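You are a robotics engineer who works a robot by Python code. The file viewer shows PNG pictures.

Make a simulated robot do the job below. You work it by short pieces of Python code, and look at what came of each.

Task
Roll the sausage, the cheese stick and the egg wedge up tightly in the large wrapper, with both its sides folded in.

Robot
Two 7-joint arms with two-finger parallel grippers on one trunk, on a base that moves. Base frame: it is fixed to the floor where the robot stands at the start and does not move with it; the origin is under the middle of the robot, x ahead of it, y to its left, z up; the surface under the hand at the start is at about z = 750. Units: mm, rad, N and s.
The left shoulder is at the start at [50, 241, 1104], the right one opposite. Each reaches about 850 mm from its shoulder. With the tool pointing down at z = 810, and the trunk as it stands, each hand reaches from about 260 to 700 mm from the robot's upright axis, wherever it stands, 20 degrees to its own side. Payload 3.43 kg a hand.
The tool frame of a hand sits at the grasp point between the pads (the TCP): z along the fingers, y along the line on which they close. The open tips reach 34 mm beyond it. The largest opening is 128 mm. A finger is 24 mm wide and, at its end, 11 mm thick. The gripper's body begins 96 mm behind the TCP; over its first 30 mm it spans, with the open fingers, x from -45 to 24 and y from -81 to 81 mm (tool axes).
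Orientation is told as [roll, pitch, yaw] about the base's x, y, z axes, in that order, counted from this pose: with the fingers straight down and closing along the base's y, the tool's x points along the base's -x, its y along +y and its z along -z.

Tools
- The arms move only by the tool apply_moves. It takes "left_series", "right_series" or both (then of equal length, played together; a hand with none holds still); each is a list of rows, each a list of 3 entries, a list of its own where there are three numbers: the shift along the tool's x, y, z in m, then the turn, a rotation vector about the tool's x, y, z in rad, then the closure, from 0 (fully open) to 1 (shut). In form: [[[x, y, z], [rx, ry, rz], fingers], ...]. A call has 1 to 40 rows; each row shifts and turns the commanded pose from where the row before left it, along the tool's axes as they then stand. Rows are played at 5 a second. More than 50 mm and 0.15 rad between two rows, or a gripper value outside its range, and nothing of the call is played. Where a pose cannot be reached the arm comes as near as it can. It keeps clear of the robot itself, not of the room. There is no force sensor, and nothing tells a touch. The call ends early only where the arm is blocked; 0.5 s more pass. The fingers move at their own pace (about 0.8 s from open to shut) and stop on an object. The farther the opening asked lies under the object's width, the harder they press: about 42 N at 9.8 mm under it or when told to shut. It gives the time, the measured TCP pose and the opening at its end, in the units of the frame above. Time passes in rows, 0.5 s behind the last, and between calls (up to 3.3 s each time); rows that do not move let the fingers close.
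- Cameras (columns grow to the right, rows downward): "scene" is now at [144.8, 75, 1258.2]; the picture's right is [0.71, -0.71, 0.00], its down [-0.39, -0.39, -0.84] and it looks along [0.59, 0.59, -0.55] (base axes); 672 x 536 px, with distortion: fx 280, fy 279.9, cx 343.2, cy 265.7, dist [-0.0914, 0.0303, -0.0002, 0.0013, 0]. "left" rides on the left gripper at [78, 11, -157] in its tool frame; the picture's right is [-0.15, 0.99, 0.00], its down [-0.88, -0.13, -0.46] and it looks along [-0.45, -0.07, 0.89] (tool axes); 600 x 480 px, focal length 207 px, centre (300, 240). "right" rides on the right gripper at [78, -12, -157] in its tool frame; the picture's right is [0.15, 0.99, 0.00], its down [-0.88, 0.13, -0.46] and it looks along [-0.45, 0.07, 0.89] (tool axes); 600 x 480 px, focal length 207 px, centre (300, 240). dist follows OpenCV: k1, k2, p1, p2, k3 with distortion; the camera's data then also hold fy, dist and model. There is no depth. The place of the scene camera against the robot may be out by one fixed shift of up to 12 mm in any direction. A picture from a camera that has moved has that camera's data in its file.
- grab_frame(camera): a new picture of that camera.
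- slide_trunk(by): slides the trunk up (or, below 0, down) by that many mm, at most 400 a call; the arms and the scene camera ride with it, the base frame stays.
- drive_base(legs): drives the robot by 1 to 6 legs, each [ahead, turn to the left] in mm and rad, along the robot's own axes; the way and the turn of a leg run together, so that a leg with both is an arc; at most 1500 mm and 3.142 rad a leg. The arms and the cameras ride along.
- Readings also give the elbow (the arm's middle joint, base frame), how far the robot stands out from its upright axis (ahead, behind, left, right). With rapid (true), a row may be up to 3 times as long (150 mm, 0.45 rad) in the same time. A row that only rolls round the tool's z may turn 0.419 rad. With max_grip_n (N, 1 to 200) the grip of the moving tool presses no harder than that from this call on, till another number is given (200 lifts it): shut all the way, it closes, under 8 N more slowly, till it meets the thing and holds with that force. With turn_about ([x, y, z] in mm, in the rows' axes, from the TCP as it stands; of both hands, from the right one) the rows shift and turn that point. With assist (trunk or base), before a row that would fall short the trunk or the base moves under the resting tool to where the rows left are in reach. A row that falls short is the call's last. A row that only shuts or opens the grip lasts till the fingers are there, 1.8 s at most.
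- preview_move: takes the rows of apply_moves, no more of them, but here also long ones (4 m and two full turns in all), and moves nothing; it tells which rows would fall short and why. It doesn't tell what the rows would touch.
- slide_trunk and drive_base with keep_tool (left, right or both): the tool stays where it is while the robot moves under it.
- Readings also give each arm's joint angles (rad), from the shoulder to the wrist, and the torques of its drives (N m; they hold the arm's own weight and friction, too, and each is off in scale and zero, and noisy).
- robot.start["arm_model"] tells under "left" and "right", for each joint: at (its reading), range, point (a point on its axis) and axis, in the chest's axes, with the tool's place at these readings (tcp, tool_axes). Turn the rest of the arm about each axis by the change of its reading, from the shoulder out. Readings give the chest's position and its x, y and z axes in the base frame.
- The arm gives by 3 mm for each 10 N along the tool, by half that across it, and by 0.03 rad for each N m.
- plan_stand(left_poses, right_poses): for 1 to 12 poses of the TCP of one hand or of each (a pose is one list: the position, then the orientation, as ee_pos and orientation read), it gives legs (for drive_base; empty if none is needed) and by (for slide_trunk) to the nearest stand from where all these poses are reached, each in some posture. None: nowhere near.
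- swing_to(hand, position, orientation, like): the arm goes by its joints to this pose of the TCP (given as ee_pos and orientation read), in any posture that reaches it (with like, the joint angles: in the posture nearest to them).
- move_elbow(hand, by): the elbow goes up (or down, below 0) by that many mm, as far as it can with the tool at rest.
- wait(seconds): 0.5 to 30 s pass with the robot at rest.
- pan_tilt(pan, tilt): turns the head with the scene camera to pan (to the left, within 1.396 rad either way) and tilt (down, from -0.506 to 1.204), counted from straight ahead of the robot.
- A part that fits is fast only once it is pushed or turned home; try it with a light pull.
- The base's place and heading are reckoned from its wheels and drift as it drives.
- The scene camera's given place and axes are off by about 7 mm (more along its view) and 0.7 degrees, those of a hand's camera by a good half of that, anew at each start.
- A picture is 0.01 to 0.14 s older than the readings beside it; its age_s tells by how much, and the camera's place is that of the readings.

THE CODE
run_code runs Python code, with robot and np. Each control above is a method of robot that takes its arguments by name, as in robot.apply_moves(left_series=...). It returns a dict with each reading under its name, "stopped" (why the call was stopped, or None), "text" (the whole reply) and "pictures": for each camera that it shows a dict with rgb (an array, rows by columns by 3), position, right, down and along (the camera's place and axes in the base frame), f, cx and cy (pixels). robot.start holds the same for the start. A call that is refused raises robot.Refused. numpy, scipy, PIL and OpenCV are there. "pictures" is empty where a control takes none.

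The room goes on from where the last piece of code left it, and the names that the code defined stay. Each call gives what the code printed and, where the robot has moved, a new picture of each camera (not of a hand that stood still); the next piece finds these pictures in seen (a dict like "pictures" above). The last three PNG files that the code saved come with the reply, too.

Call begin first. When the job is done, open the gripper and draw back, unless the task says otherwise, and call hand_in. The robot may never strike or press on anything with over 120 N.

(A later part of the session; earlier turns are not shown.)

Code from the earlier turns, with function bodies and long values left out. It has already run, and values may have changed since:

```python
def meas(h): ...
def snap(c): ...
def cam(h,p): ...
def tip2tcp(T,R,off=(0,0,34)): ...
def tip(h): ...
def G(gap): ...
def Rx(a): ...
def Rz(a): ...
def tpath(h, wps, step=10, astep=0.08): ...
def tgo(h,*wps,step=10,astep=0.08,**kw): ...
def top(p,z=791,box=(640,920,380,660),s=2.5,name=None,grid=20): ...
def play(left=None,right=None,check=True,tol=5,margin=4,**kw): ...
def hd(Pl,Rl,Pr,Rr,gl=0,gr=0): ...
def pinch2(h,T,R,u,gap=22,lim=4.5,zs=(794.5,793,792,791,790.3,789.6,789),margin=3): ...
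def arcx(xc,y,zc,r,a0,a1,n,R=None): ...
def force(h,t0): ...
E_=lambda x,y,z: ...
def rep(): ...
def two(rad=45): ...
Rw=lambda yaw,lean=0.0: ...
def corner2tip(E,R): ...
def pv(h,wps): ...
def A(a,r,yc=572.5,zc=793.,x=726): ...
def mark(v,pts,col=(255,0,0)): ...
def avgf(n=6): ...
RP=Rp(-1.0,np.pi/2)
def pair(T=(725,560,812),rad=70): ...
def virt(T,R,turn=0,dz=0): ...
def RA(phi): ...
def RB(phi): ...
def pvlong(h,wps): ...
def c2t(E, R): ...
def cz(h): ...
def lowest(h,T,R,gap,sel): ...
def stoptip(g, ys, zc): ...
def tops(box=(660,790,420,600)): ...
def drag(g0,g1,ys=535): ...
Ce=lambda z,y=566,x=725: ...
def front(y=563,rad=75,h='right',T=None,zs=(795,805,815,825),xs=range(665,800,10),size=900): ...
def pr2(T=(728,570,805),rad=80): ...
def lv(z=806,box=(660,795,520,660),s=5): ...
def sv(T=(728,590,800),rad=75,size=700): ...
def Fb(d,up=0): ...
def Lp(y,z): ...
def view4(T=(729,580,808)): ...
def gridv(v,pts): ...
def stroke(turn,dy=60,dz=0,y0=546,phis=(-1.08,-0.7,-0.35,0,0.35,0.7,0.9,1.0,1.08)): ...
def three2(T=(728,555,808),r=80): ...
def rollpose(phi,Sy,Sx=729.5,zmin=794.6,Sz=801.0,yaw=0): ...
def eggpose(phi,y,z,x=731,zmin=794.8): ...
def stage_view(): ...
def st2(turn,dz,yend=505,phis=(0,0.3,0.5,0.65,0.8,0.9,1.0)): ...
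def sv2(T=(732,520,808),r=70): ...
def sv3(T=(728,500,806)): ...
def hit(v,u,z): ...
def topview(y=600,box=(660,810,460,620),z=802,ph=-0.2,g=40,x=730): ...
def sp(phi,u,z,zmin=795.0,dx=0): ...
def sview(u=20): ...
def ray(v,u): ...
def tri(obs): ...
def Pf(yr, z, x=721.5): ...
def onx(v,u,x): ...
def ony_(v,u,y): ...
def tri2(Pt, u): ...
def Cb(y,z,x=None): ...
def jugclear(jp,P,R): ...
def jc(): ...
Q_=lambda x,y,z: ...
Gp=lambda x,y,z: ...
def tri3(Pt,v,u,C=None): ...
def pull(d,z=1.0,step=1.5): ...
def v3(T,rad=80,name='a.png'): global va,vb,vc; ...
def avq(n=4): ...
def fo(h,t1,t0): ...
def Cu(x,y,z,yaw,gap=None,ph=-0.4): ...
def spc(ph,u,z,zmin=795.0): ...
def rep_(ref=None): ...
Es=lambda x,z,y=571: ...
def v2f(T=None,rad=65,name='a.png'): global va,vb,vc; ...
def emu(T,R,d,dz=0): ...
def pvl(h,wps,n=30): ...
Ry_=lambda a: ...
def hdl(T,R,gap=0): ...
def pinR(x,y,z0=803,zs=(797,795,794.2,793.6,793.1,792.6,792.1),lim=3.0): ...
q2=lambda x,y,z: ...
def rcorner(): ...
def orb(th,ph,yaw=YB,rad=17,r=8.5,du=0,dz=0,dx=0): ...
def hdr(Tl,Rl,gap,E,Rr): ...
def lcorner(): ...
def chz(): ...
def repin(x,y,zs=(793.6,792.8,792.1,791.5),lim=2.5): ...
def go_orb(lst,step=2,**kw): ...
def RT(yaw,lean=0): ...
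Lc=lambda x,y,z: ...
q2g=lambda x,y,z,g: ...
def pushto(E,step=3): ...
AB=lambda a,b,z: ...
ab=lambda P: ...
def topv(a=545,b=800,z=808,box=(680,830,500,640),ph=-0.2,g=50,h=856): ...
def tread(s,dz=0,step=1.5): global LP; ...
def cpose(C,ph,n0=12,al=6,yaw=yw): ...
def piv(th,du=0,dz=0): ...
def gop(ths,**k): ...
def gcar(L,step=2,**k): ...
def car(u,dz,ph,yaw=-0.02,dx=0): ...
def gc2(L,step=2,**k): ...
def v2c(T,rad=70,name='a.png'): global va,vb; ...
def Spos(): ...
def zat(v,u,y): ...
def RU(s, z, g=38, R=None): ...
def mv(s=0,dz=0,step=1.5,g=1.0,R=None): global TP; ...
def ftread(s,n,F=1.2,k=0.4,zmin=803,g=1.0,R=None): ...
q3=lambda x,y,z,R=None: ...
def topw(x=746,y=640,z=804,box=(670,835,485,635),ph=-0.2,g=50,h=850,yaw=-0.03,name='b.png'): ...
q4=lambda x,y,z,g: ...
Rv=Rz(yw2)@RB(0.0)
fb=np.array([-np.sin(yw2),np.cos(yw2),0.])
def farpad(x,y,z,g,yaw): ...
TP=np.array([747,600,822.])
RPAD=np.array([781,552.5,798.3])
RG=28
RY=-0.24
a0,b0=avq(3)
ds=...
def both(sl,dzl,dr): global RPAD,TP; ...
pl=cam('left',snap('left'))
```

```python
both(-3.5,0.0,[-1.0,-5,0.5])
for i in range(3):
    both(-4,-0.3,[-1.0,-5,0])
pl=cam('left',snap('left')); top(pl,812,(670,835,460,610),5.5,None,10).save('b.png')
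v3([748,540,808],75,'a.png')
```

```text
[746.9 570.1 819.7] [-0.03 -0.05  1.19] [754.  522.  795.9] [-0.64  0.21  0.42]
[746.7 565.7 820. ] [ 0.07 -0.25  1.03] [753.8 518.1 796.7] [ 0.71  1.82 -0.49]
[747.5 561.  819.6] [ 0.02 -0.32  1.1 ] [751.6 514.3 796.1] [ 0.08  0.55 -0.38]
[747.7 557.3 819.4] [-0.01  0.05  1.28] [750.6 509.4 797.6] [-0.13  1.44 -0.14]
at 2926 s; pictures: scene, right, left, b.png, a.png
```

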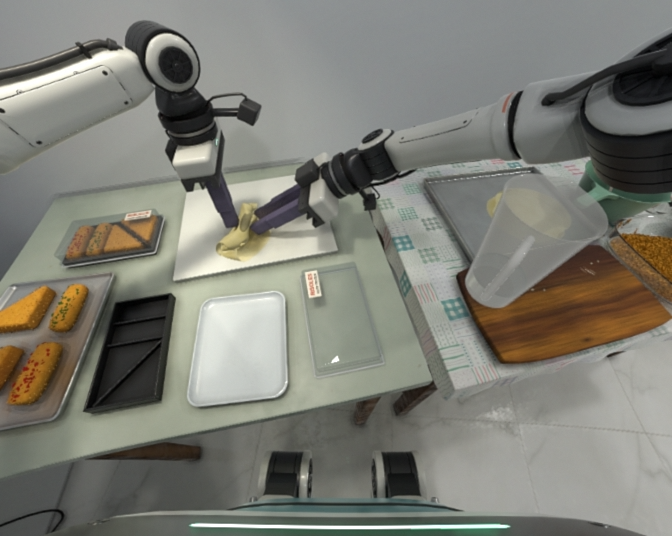

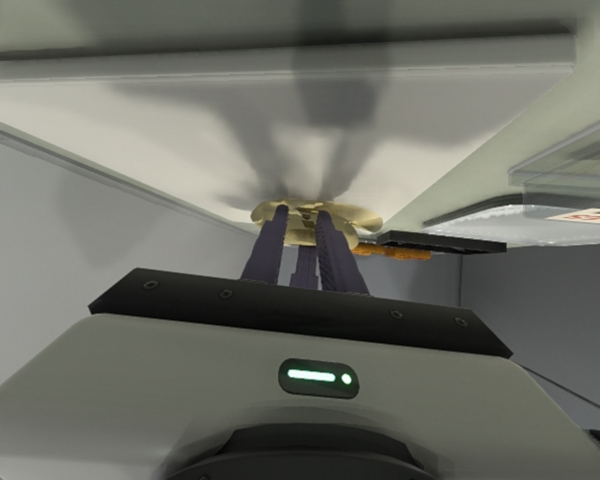

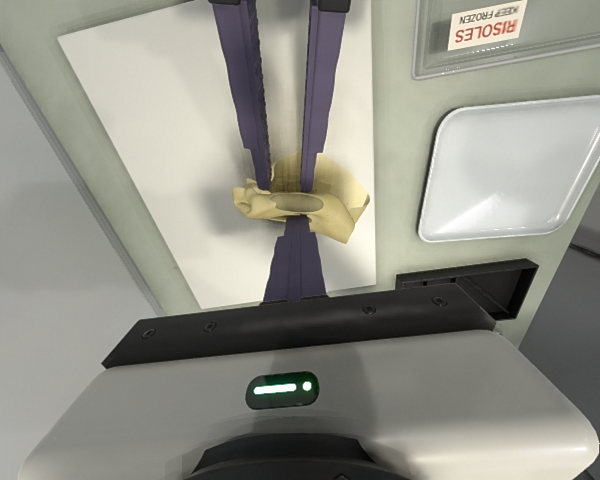

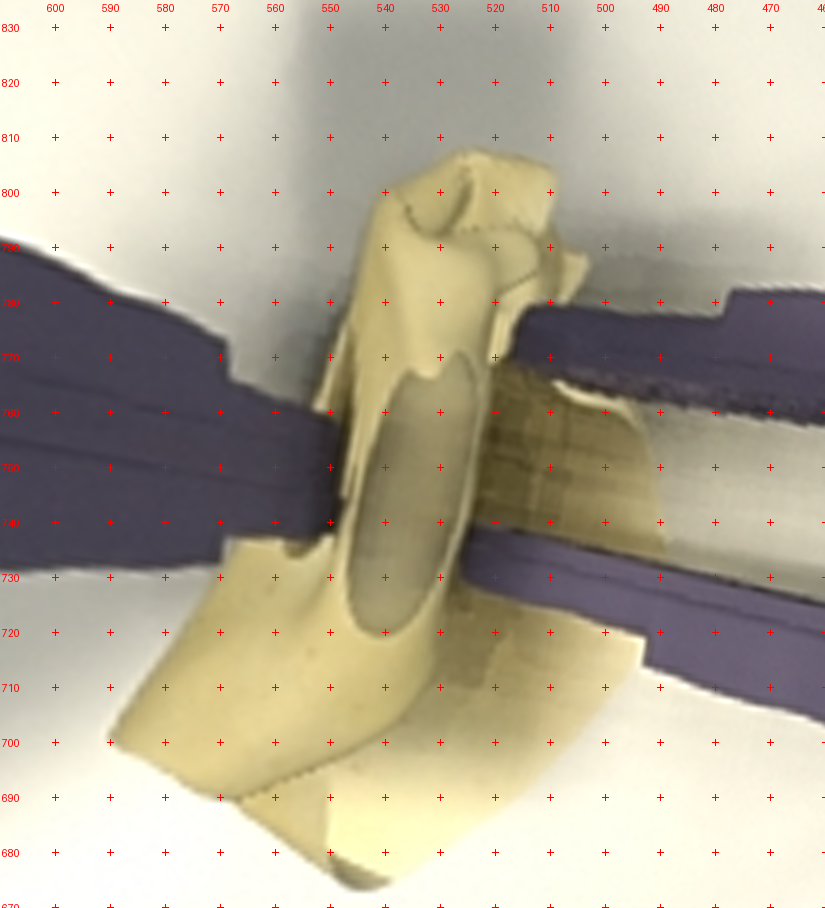

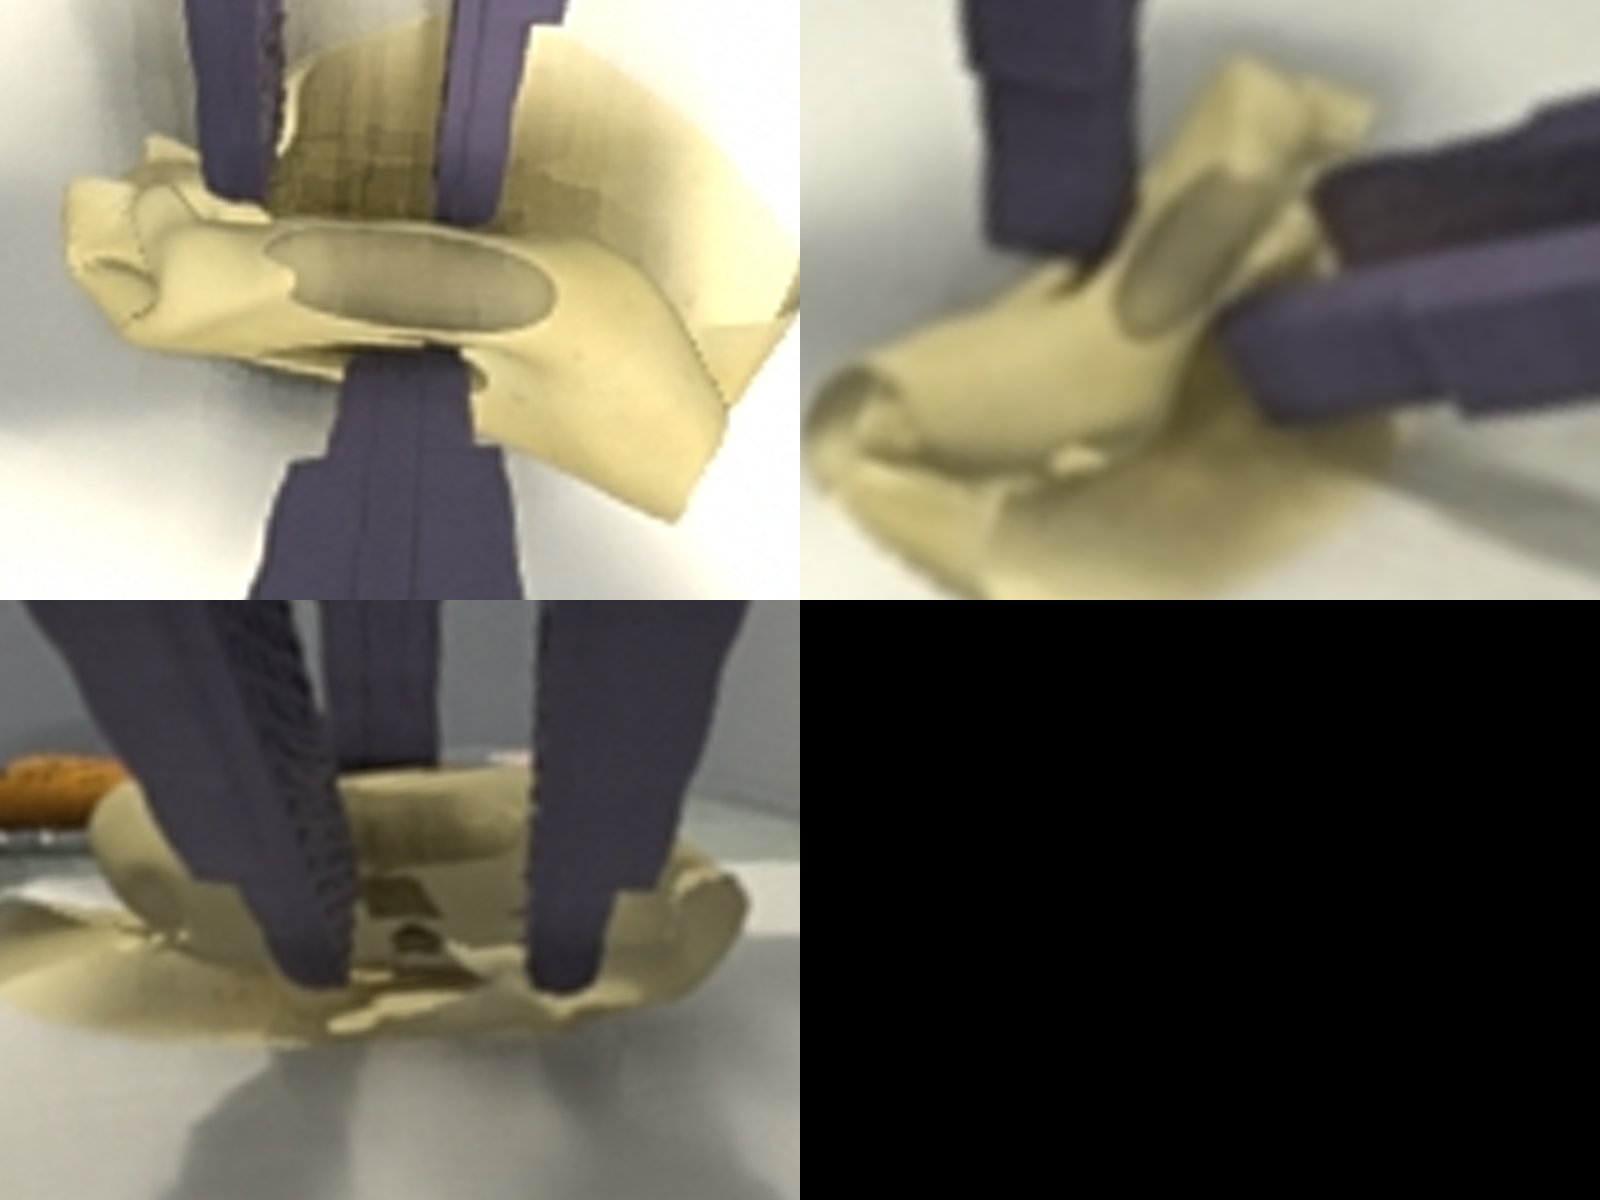

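```python
both(0,0,[0,-1,3.5])
both(-2,0,[-1,-7,0])
both(-3,0,[-1,-7,0])
pl=cam('left',snap('left')); top(pl,810,(670,835,460,610),5.5,None,10).save('b.png')
v3([745,535,808],75,'a.png')
```

```text
[747.8 557.4 819.4] [ 0.1  -0.58  1.14] [750.1 508.6 799.8] [-1.29 -0.08  1.07]
[746.1 555.5 818.9] [ 0.14 -0.32  1.22] [750.7 500.2 799.7] [-0.15  0.66  0.39]
[746.1 552.  819.4] [-0.   -0.19  1.39] [749.3 494.3 799.2] [ 0.36  2.31 -0.43]
at 2933 s; pictures: scene, right, left, b.png, a.png
```

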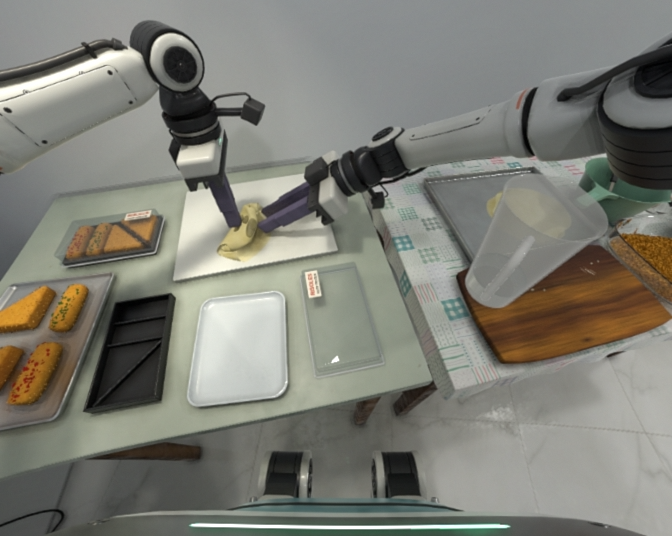

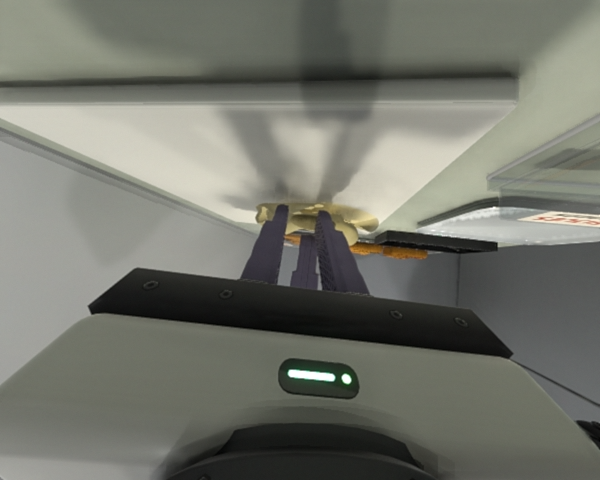

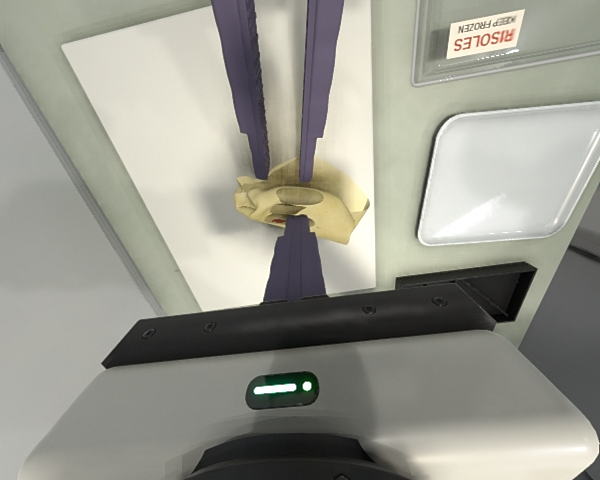

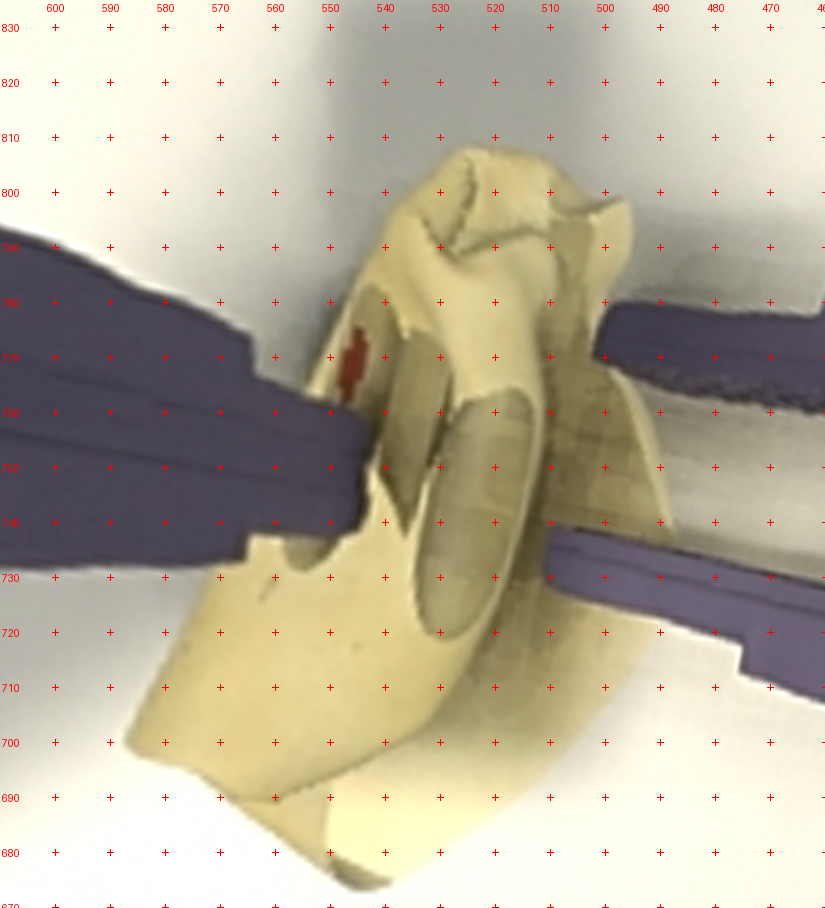

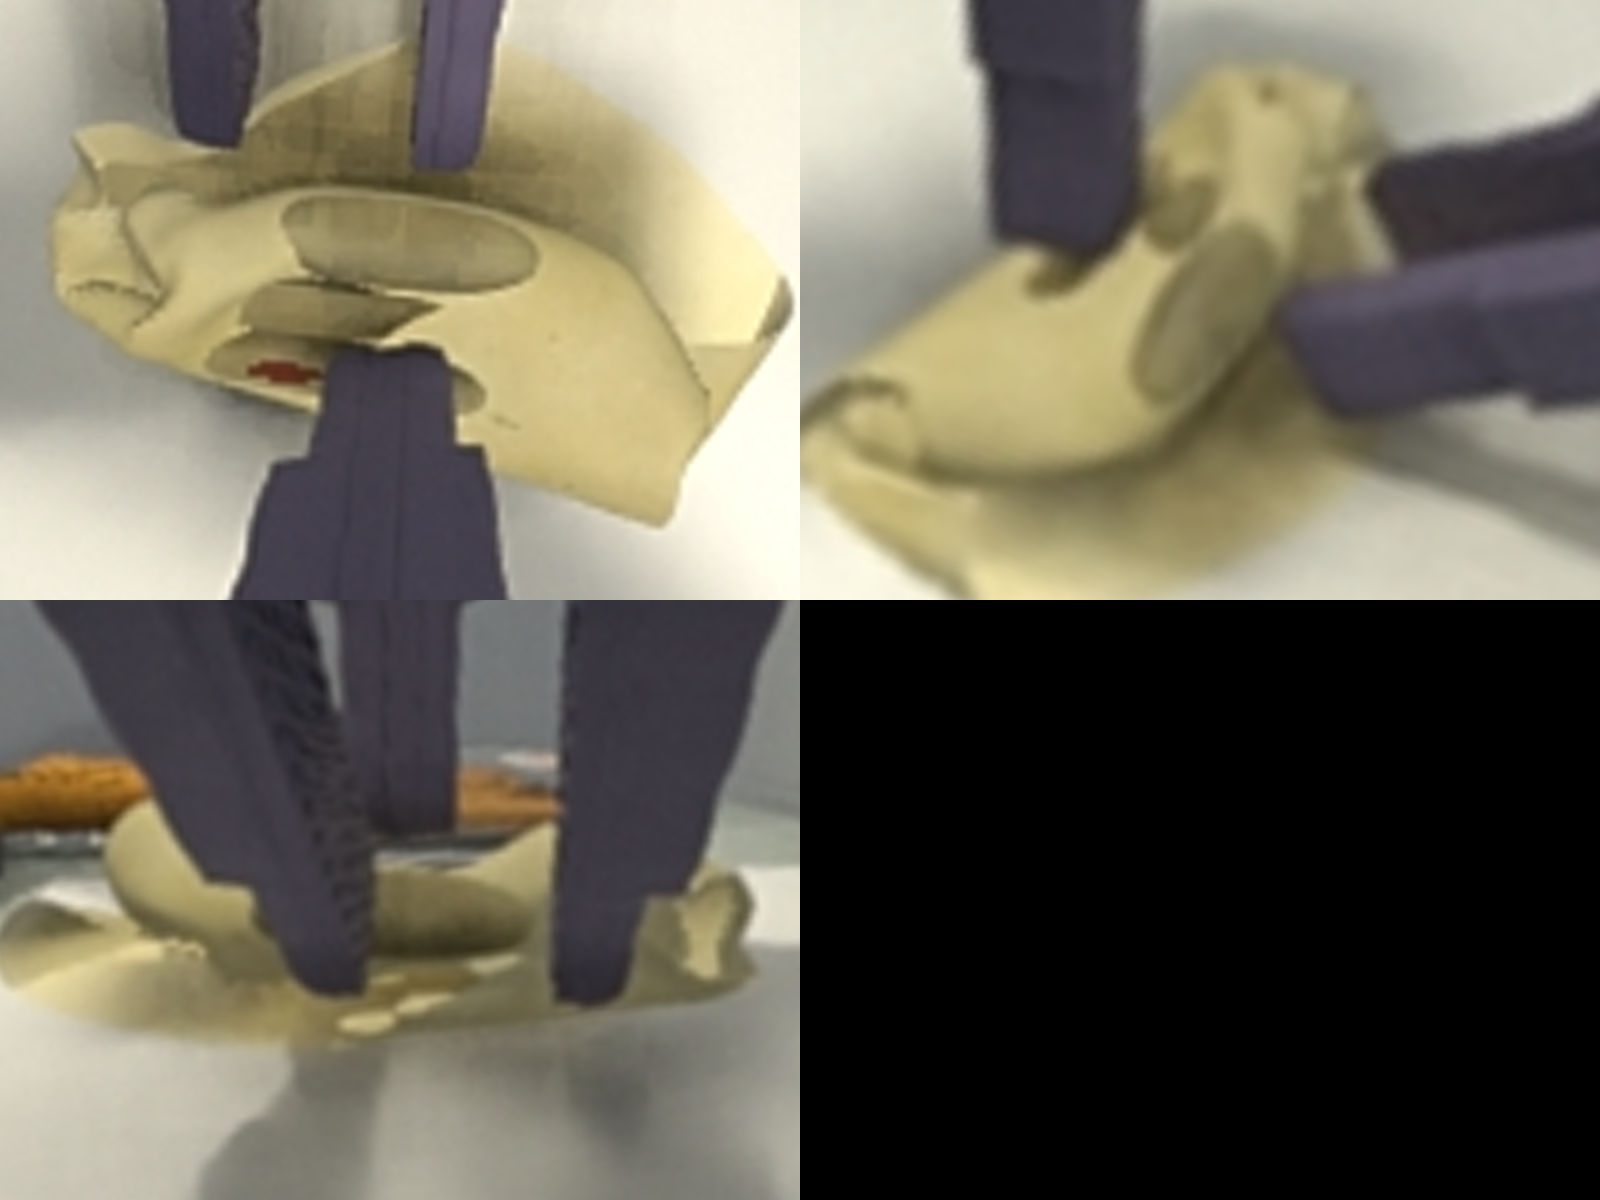

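```python
mv(0,22,step=4)
tgo('right',farpad(RPAD[0]-3,RPAD[1]-18,812,RG,RY),step=3,check=False,tol=6)
pl=topw(755,595,z=805,box=(660,825,465,615),yaw=-0.25)
v3([745,540,805],75,'a.png')
```

```text
[745.6 554.5 841.5] [748.4 552.4 840.5] [ 0.36 -0.89  0.4 ] [-1.13  0.12  0.9 ]
[ 732.  558. 1057.]
at 2938 s; pictures: scene, right, left, b.png, a.png
```

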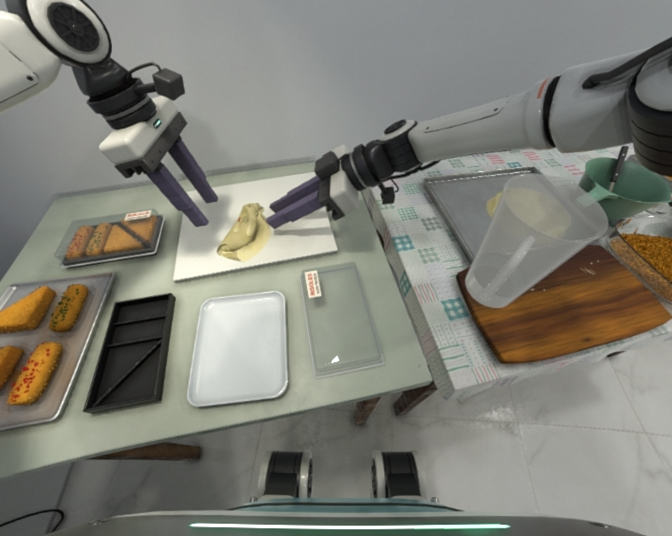

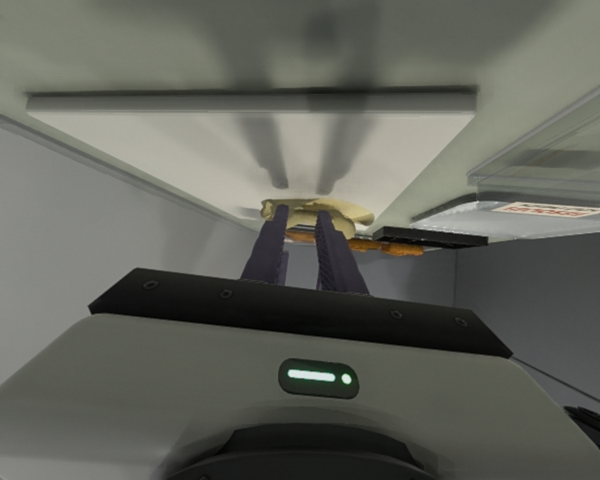

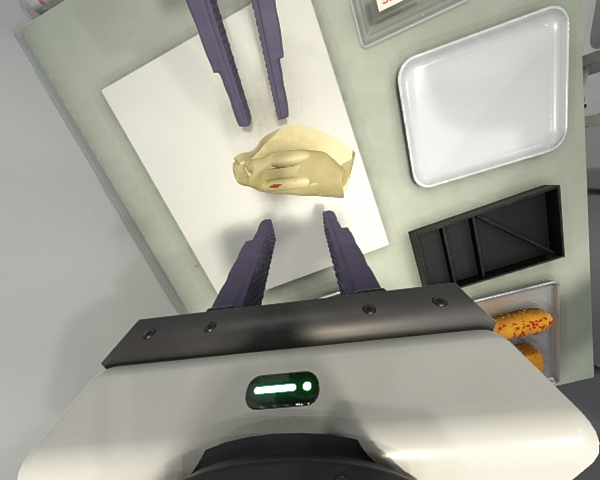

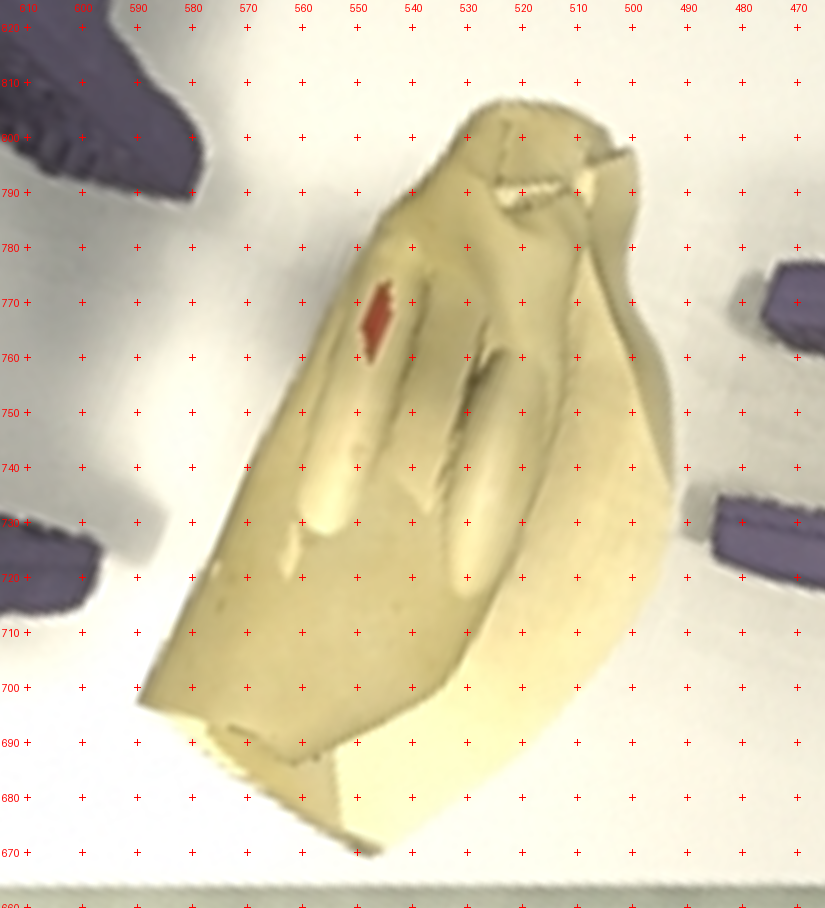

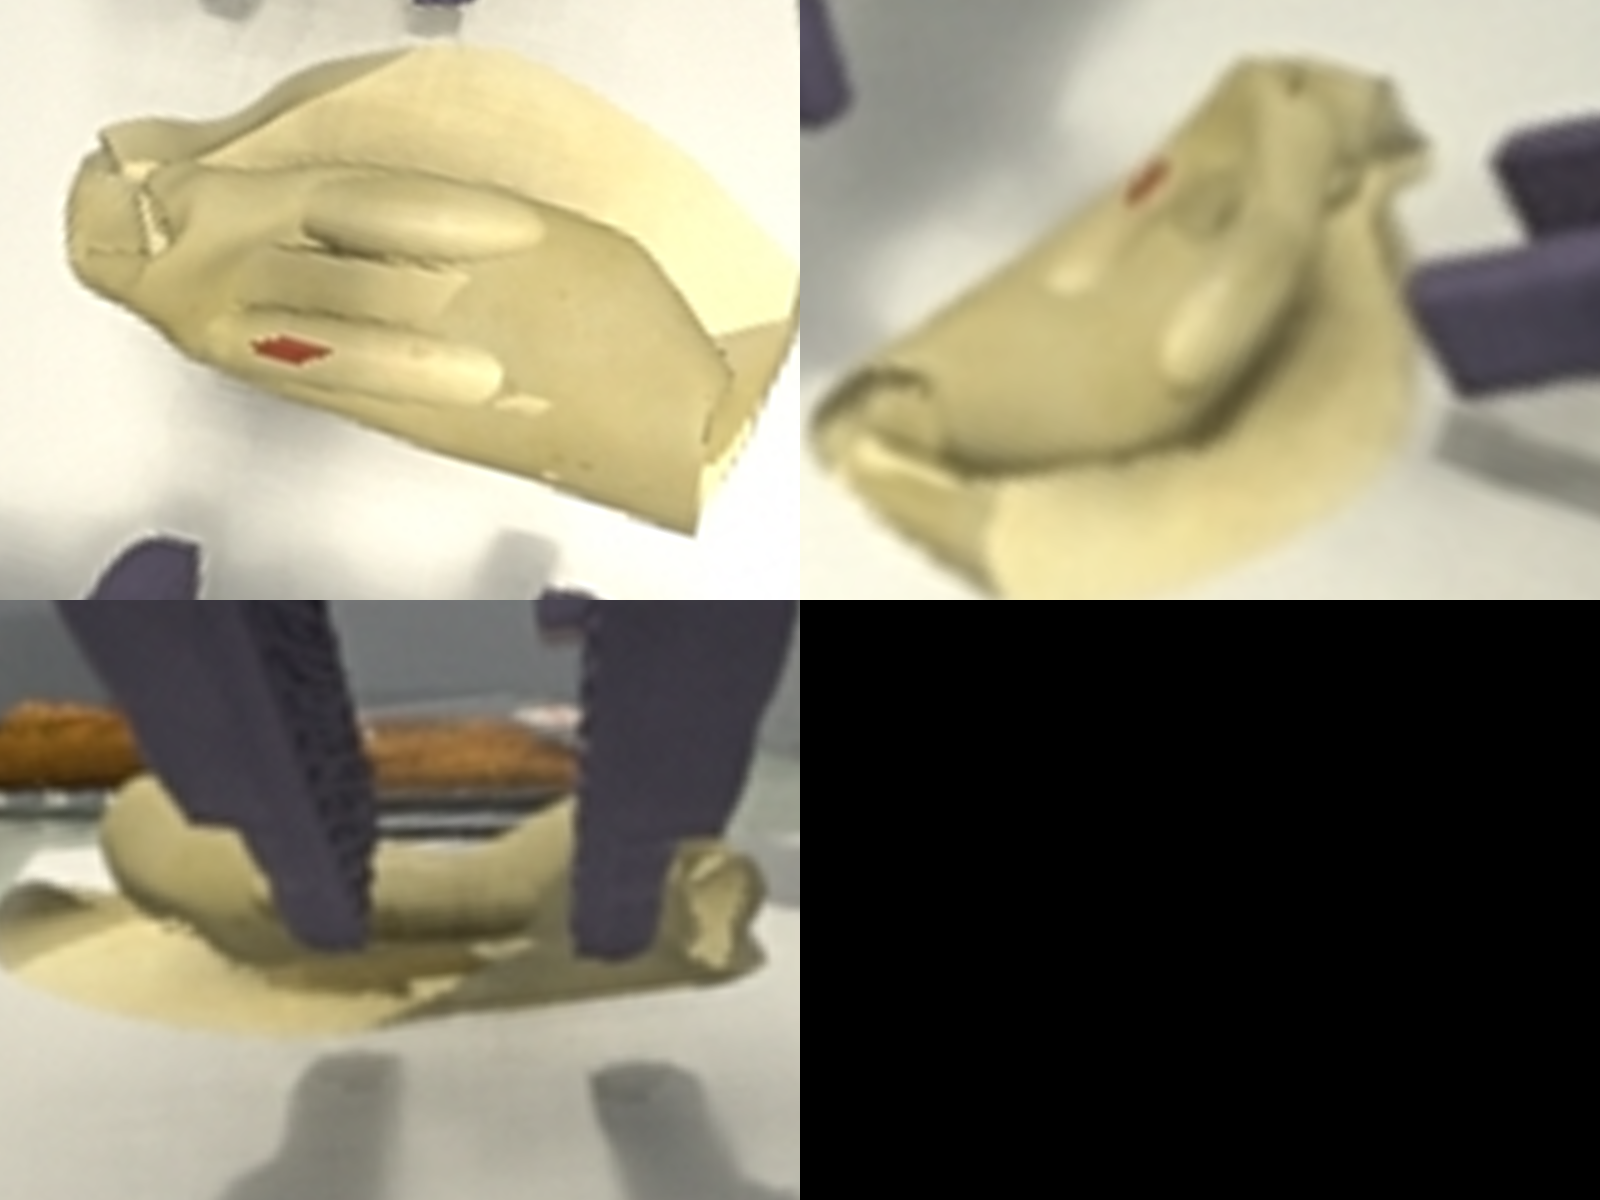

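```python
ps=-0.38
ex=np.array([np.cos(ps),np.sin(ps),0]); eb=np.array([-np.sin(ps),np.cos(ps),0]); O=np.array([741,524,0.])
OB=lambda a,b,z: O+a*ex+b*eb+np.array([0,0,z])
R5=Rz(ps)@RP
q5=lambda a,b,z,g:(corner2tip(OB(a,b,z),R5),R5,G(g))
tgo('right',q5(-10,-32,816,50),q5(-10,-20,806,50),step=4,check=True,tol=6)
print(rcorner(),jc()[0])
pl=cam('left',snap('left')); top(pl,797,(660,825,465,615),5.5,None,10).save('b.png')
v3([735,520,803],75,'a.png')
```

```text
[723.4 510.3 802.5] (35, 71)
at 2941 s; pictures: scene, right, b.png, a.png
```

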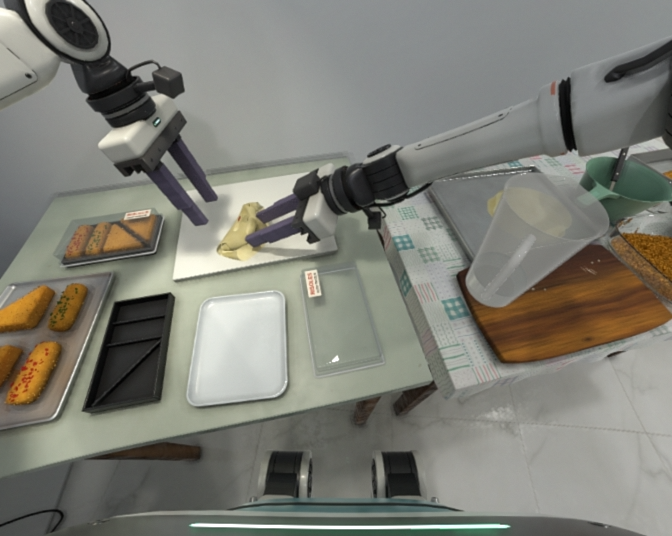

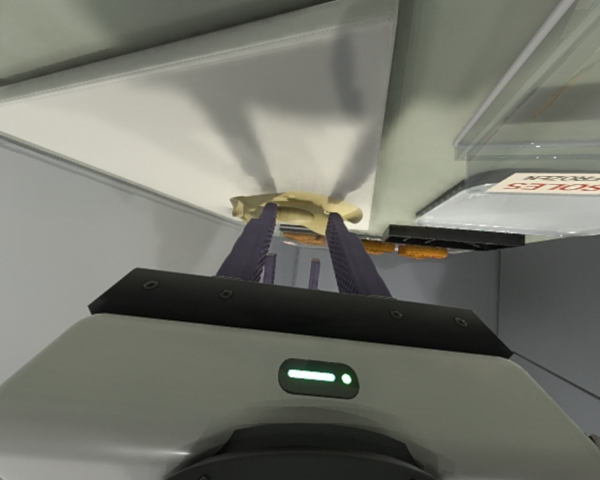

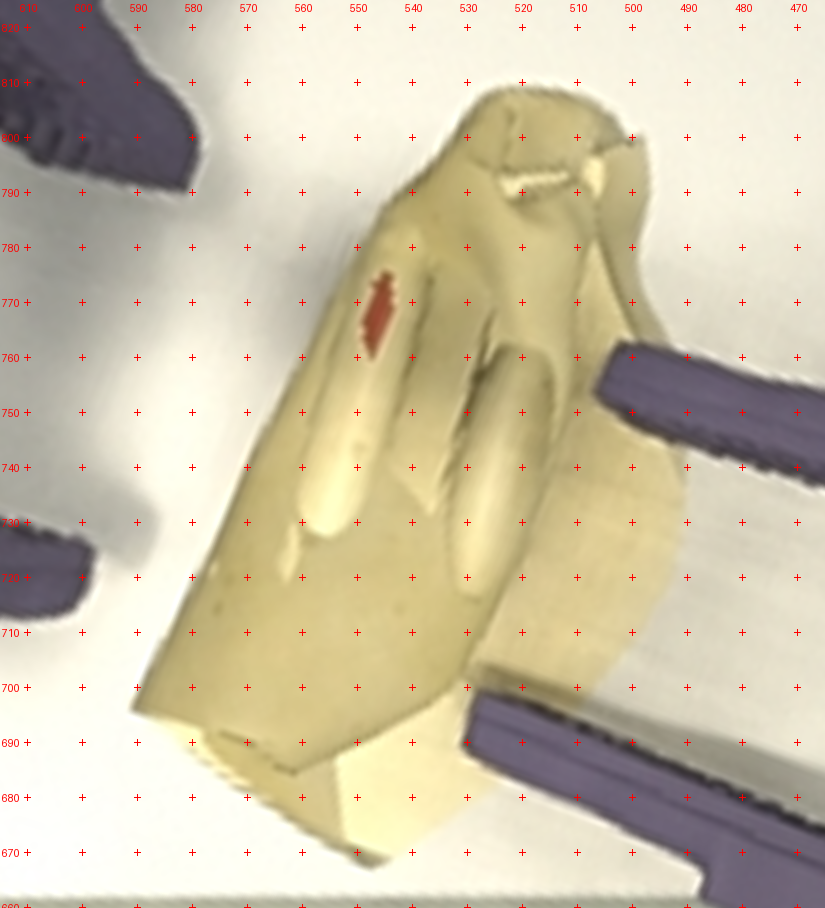

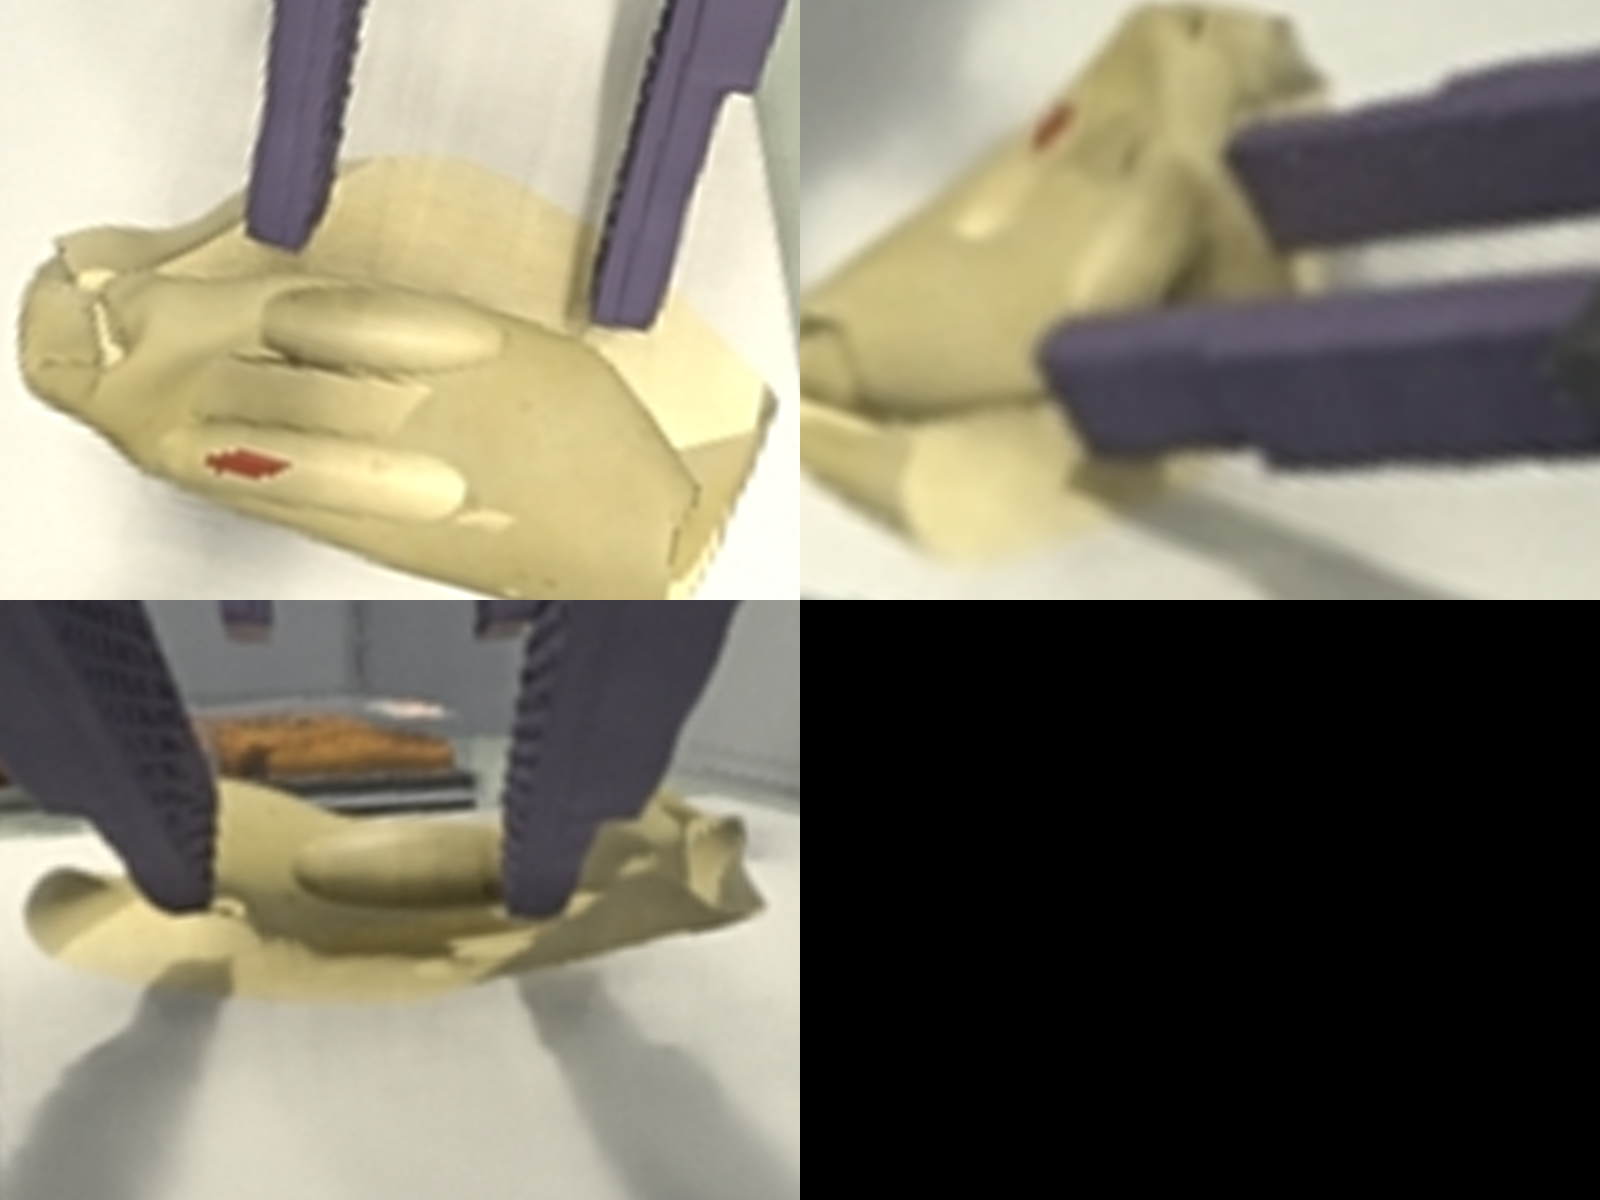

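```python
tgo('right',q5(-10,-17.5,804,50),step=2,check=False,tol=6)
a0,b0=avq(3)
for z in [801,799,798,797,796.2,795.5,794.8]:
    tgo('right',q5(-10,-17.5,z,50),step=1.5,check=False,tol=7); a1,b1=avq(2); f=fo('right',b1,b0); print(z,rcorner(),f)
    if f[2]<-4.5: break
Rv=Rz(ps)@RB(-0.05); fb=eb.copy()
TP=OB(-10,-24,822)
for T in [OB(-10,-8,845),TP,OB(-10,-24,798),OB(-10,-10,798)]:
    print(np.round(T,1),round(hd(tip2tcp(T,Rv),Rv,*meas('right'),0,50),1))
v3([735,520,803],75,'a.png')
```

```text
801 [723.5 513.  797.6] [-0.08  0.18  0.27]
799 [724.6 512.8 795.8] [ 0.2   0.59 -0.28]
798 [723.6 511.6 795.7] [-0.45  0.53  0.26]
797 [722.8 512.7 794.2] [ 0.13  0.84 -0.16]
796.2 [723.7 512.8 794. ] [ 0.05  0.52 -0.8 ]
795.5 [723.7 512.8 793.8] [-0.4  -0.3  -2.37]
794.8 [723.8 512.8 793.8] [-0.78 -0.25 -4.25]
[728.7 520.3 845. ] 19.9
[722.8 505.4 822. ] 9.1
[722.8 505.4 798. ] 4.2
[728.  518.4 798. ] 4.2
at 2954 s; pictures: scene, right, a.png
```

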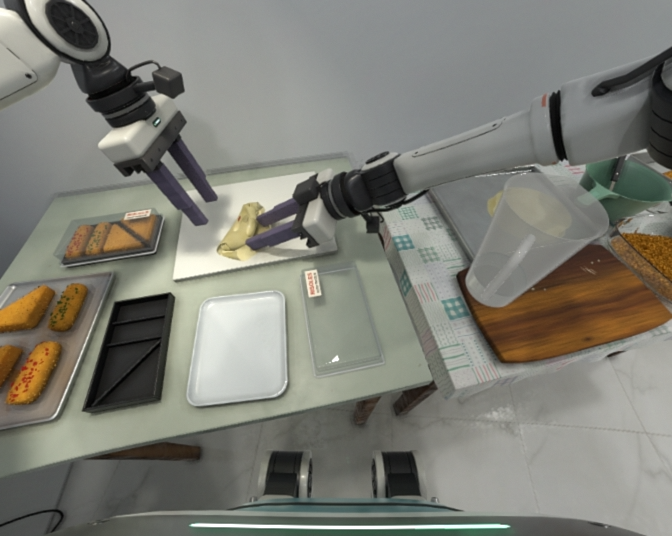

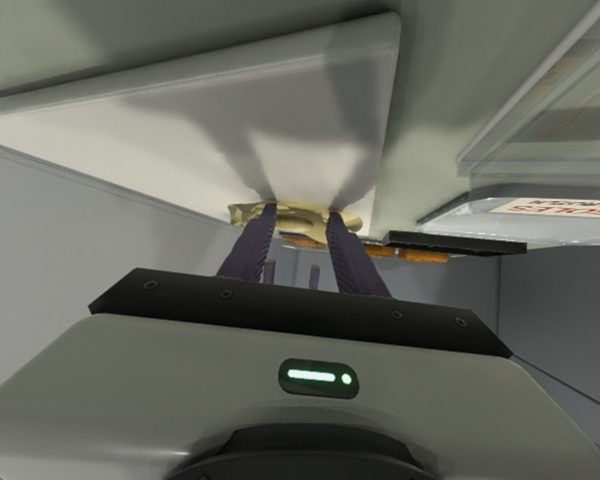

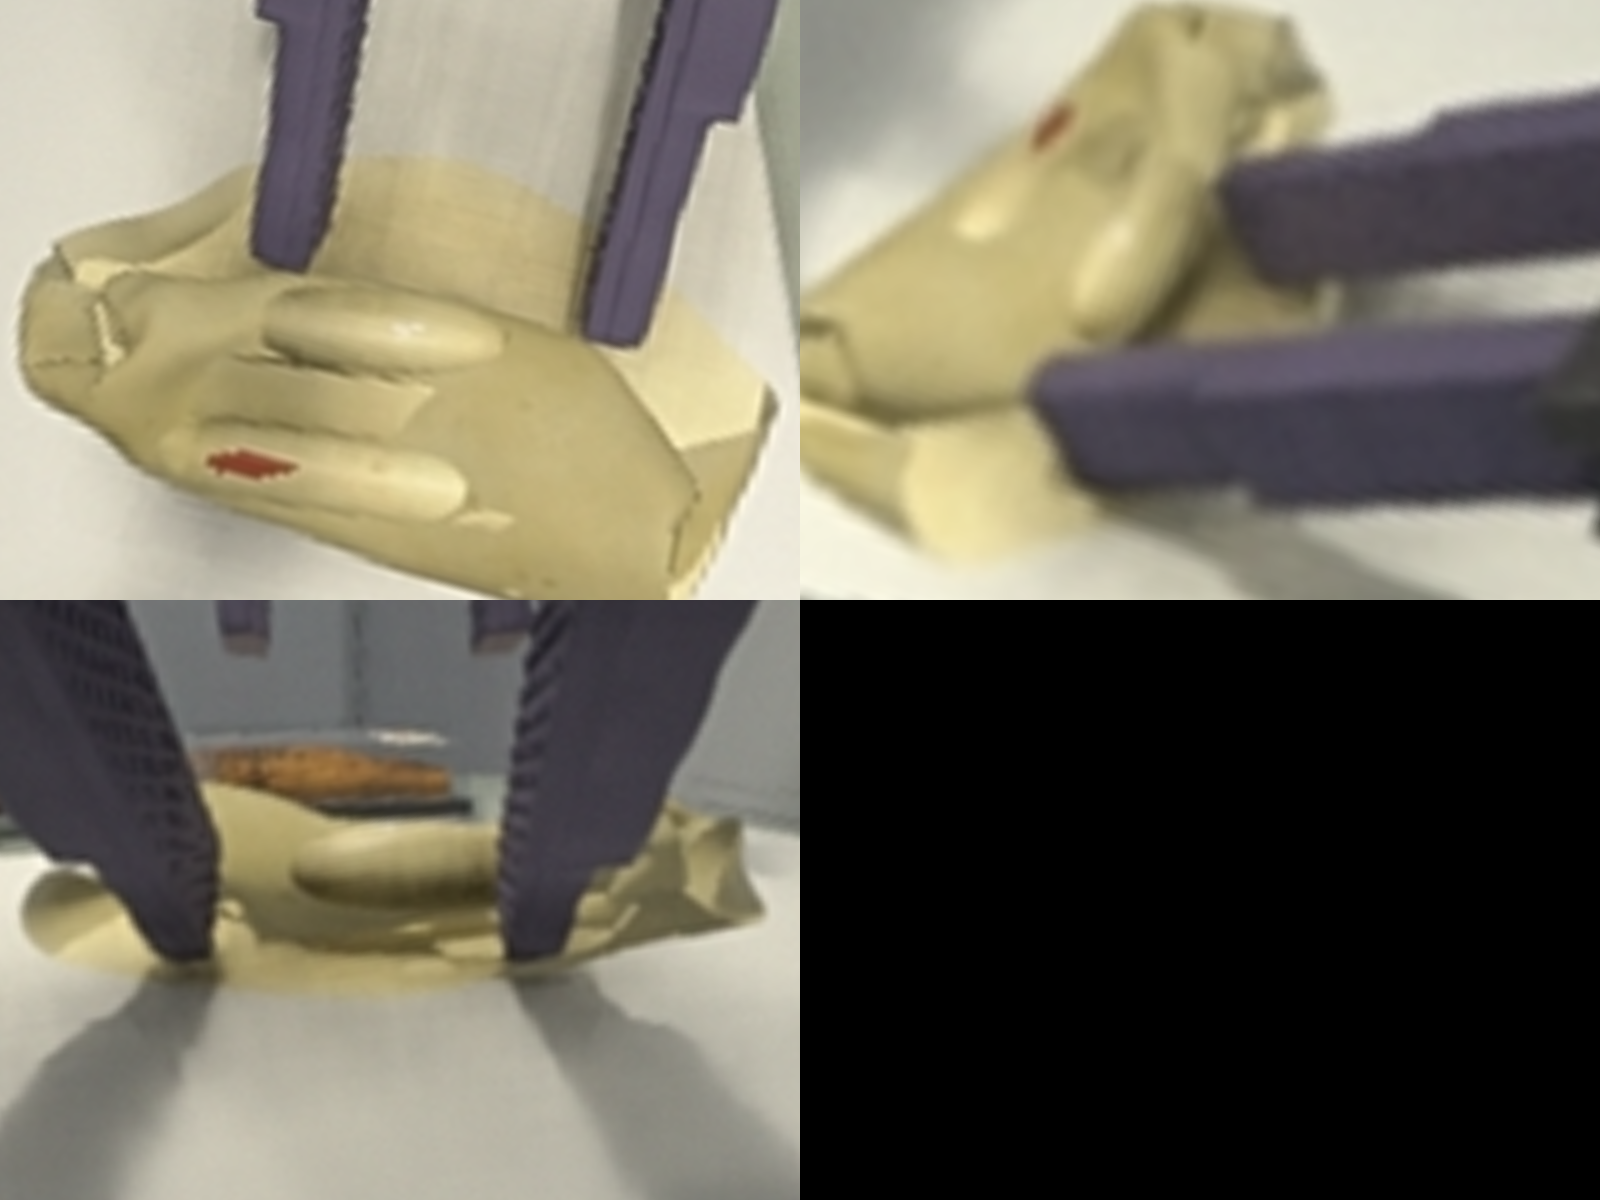

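```python
Rv=Rz(ps)@RB(-0.35)
# rear (lowest) corner of the left tip at given a,b,z
Lr=lambda a,b,z: OB(a,b,z)-12*np.cos(0.35)*eb+np.array([0,0,12*np.sin(0.35)])
TP=Lr(-9,-17,822)
print([round(hd(tip2tcp(T,Rv),Rv,*meas('right'),0,50),1) for T in [Lr(-9,-5,845),TP,Lr(-9,-17,797),Lr(-9,0,797)]])
tgo('left',(Lr(-9,5,848),Rv,1.0),(Lr(-9,-12,830),Rv,1.0),(TP,Rv,1.0),step=8,tol=8)
print(lcorner())
a0,b0=avq(3)
mv(0,-14,step=4); mv(0,797.0-lcorner()[2],step=2)
print(lcorner())
v3([735,520,803],75,'a.png')
```

```text
[np.float64(21.4), np.float64(10.7), np.float64(3.2), np.float64(6.5)]
[727.3 509.9 820.8]
[722.2 501.1 812.1] [723.7 498.7 810.6] [-0.2   0.46  0.83] [-0.32 -0.05  0.05]
[722.2 501.1 802.6] [724.2 499.2 802.9] [-0.34 -0.12  0.12] [-0.29  0.08  0.59]
[728.4 509.7 798.8]
at 2963 s; pictures: scene, left, a.png
```

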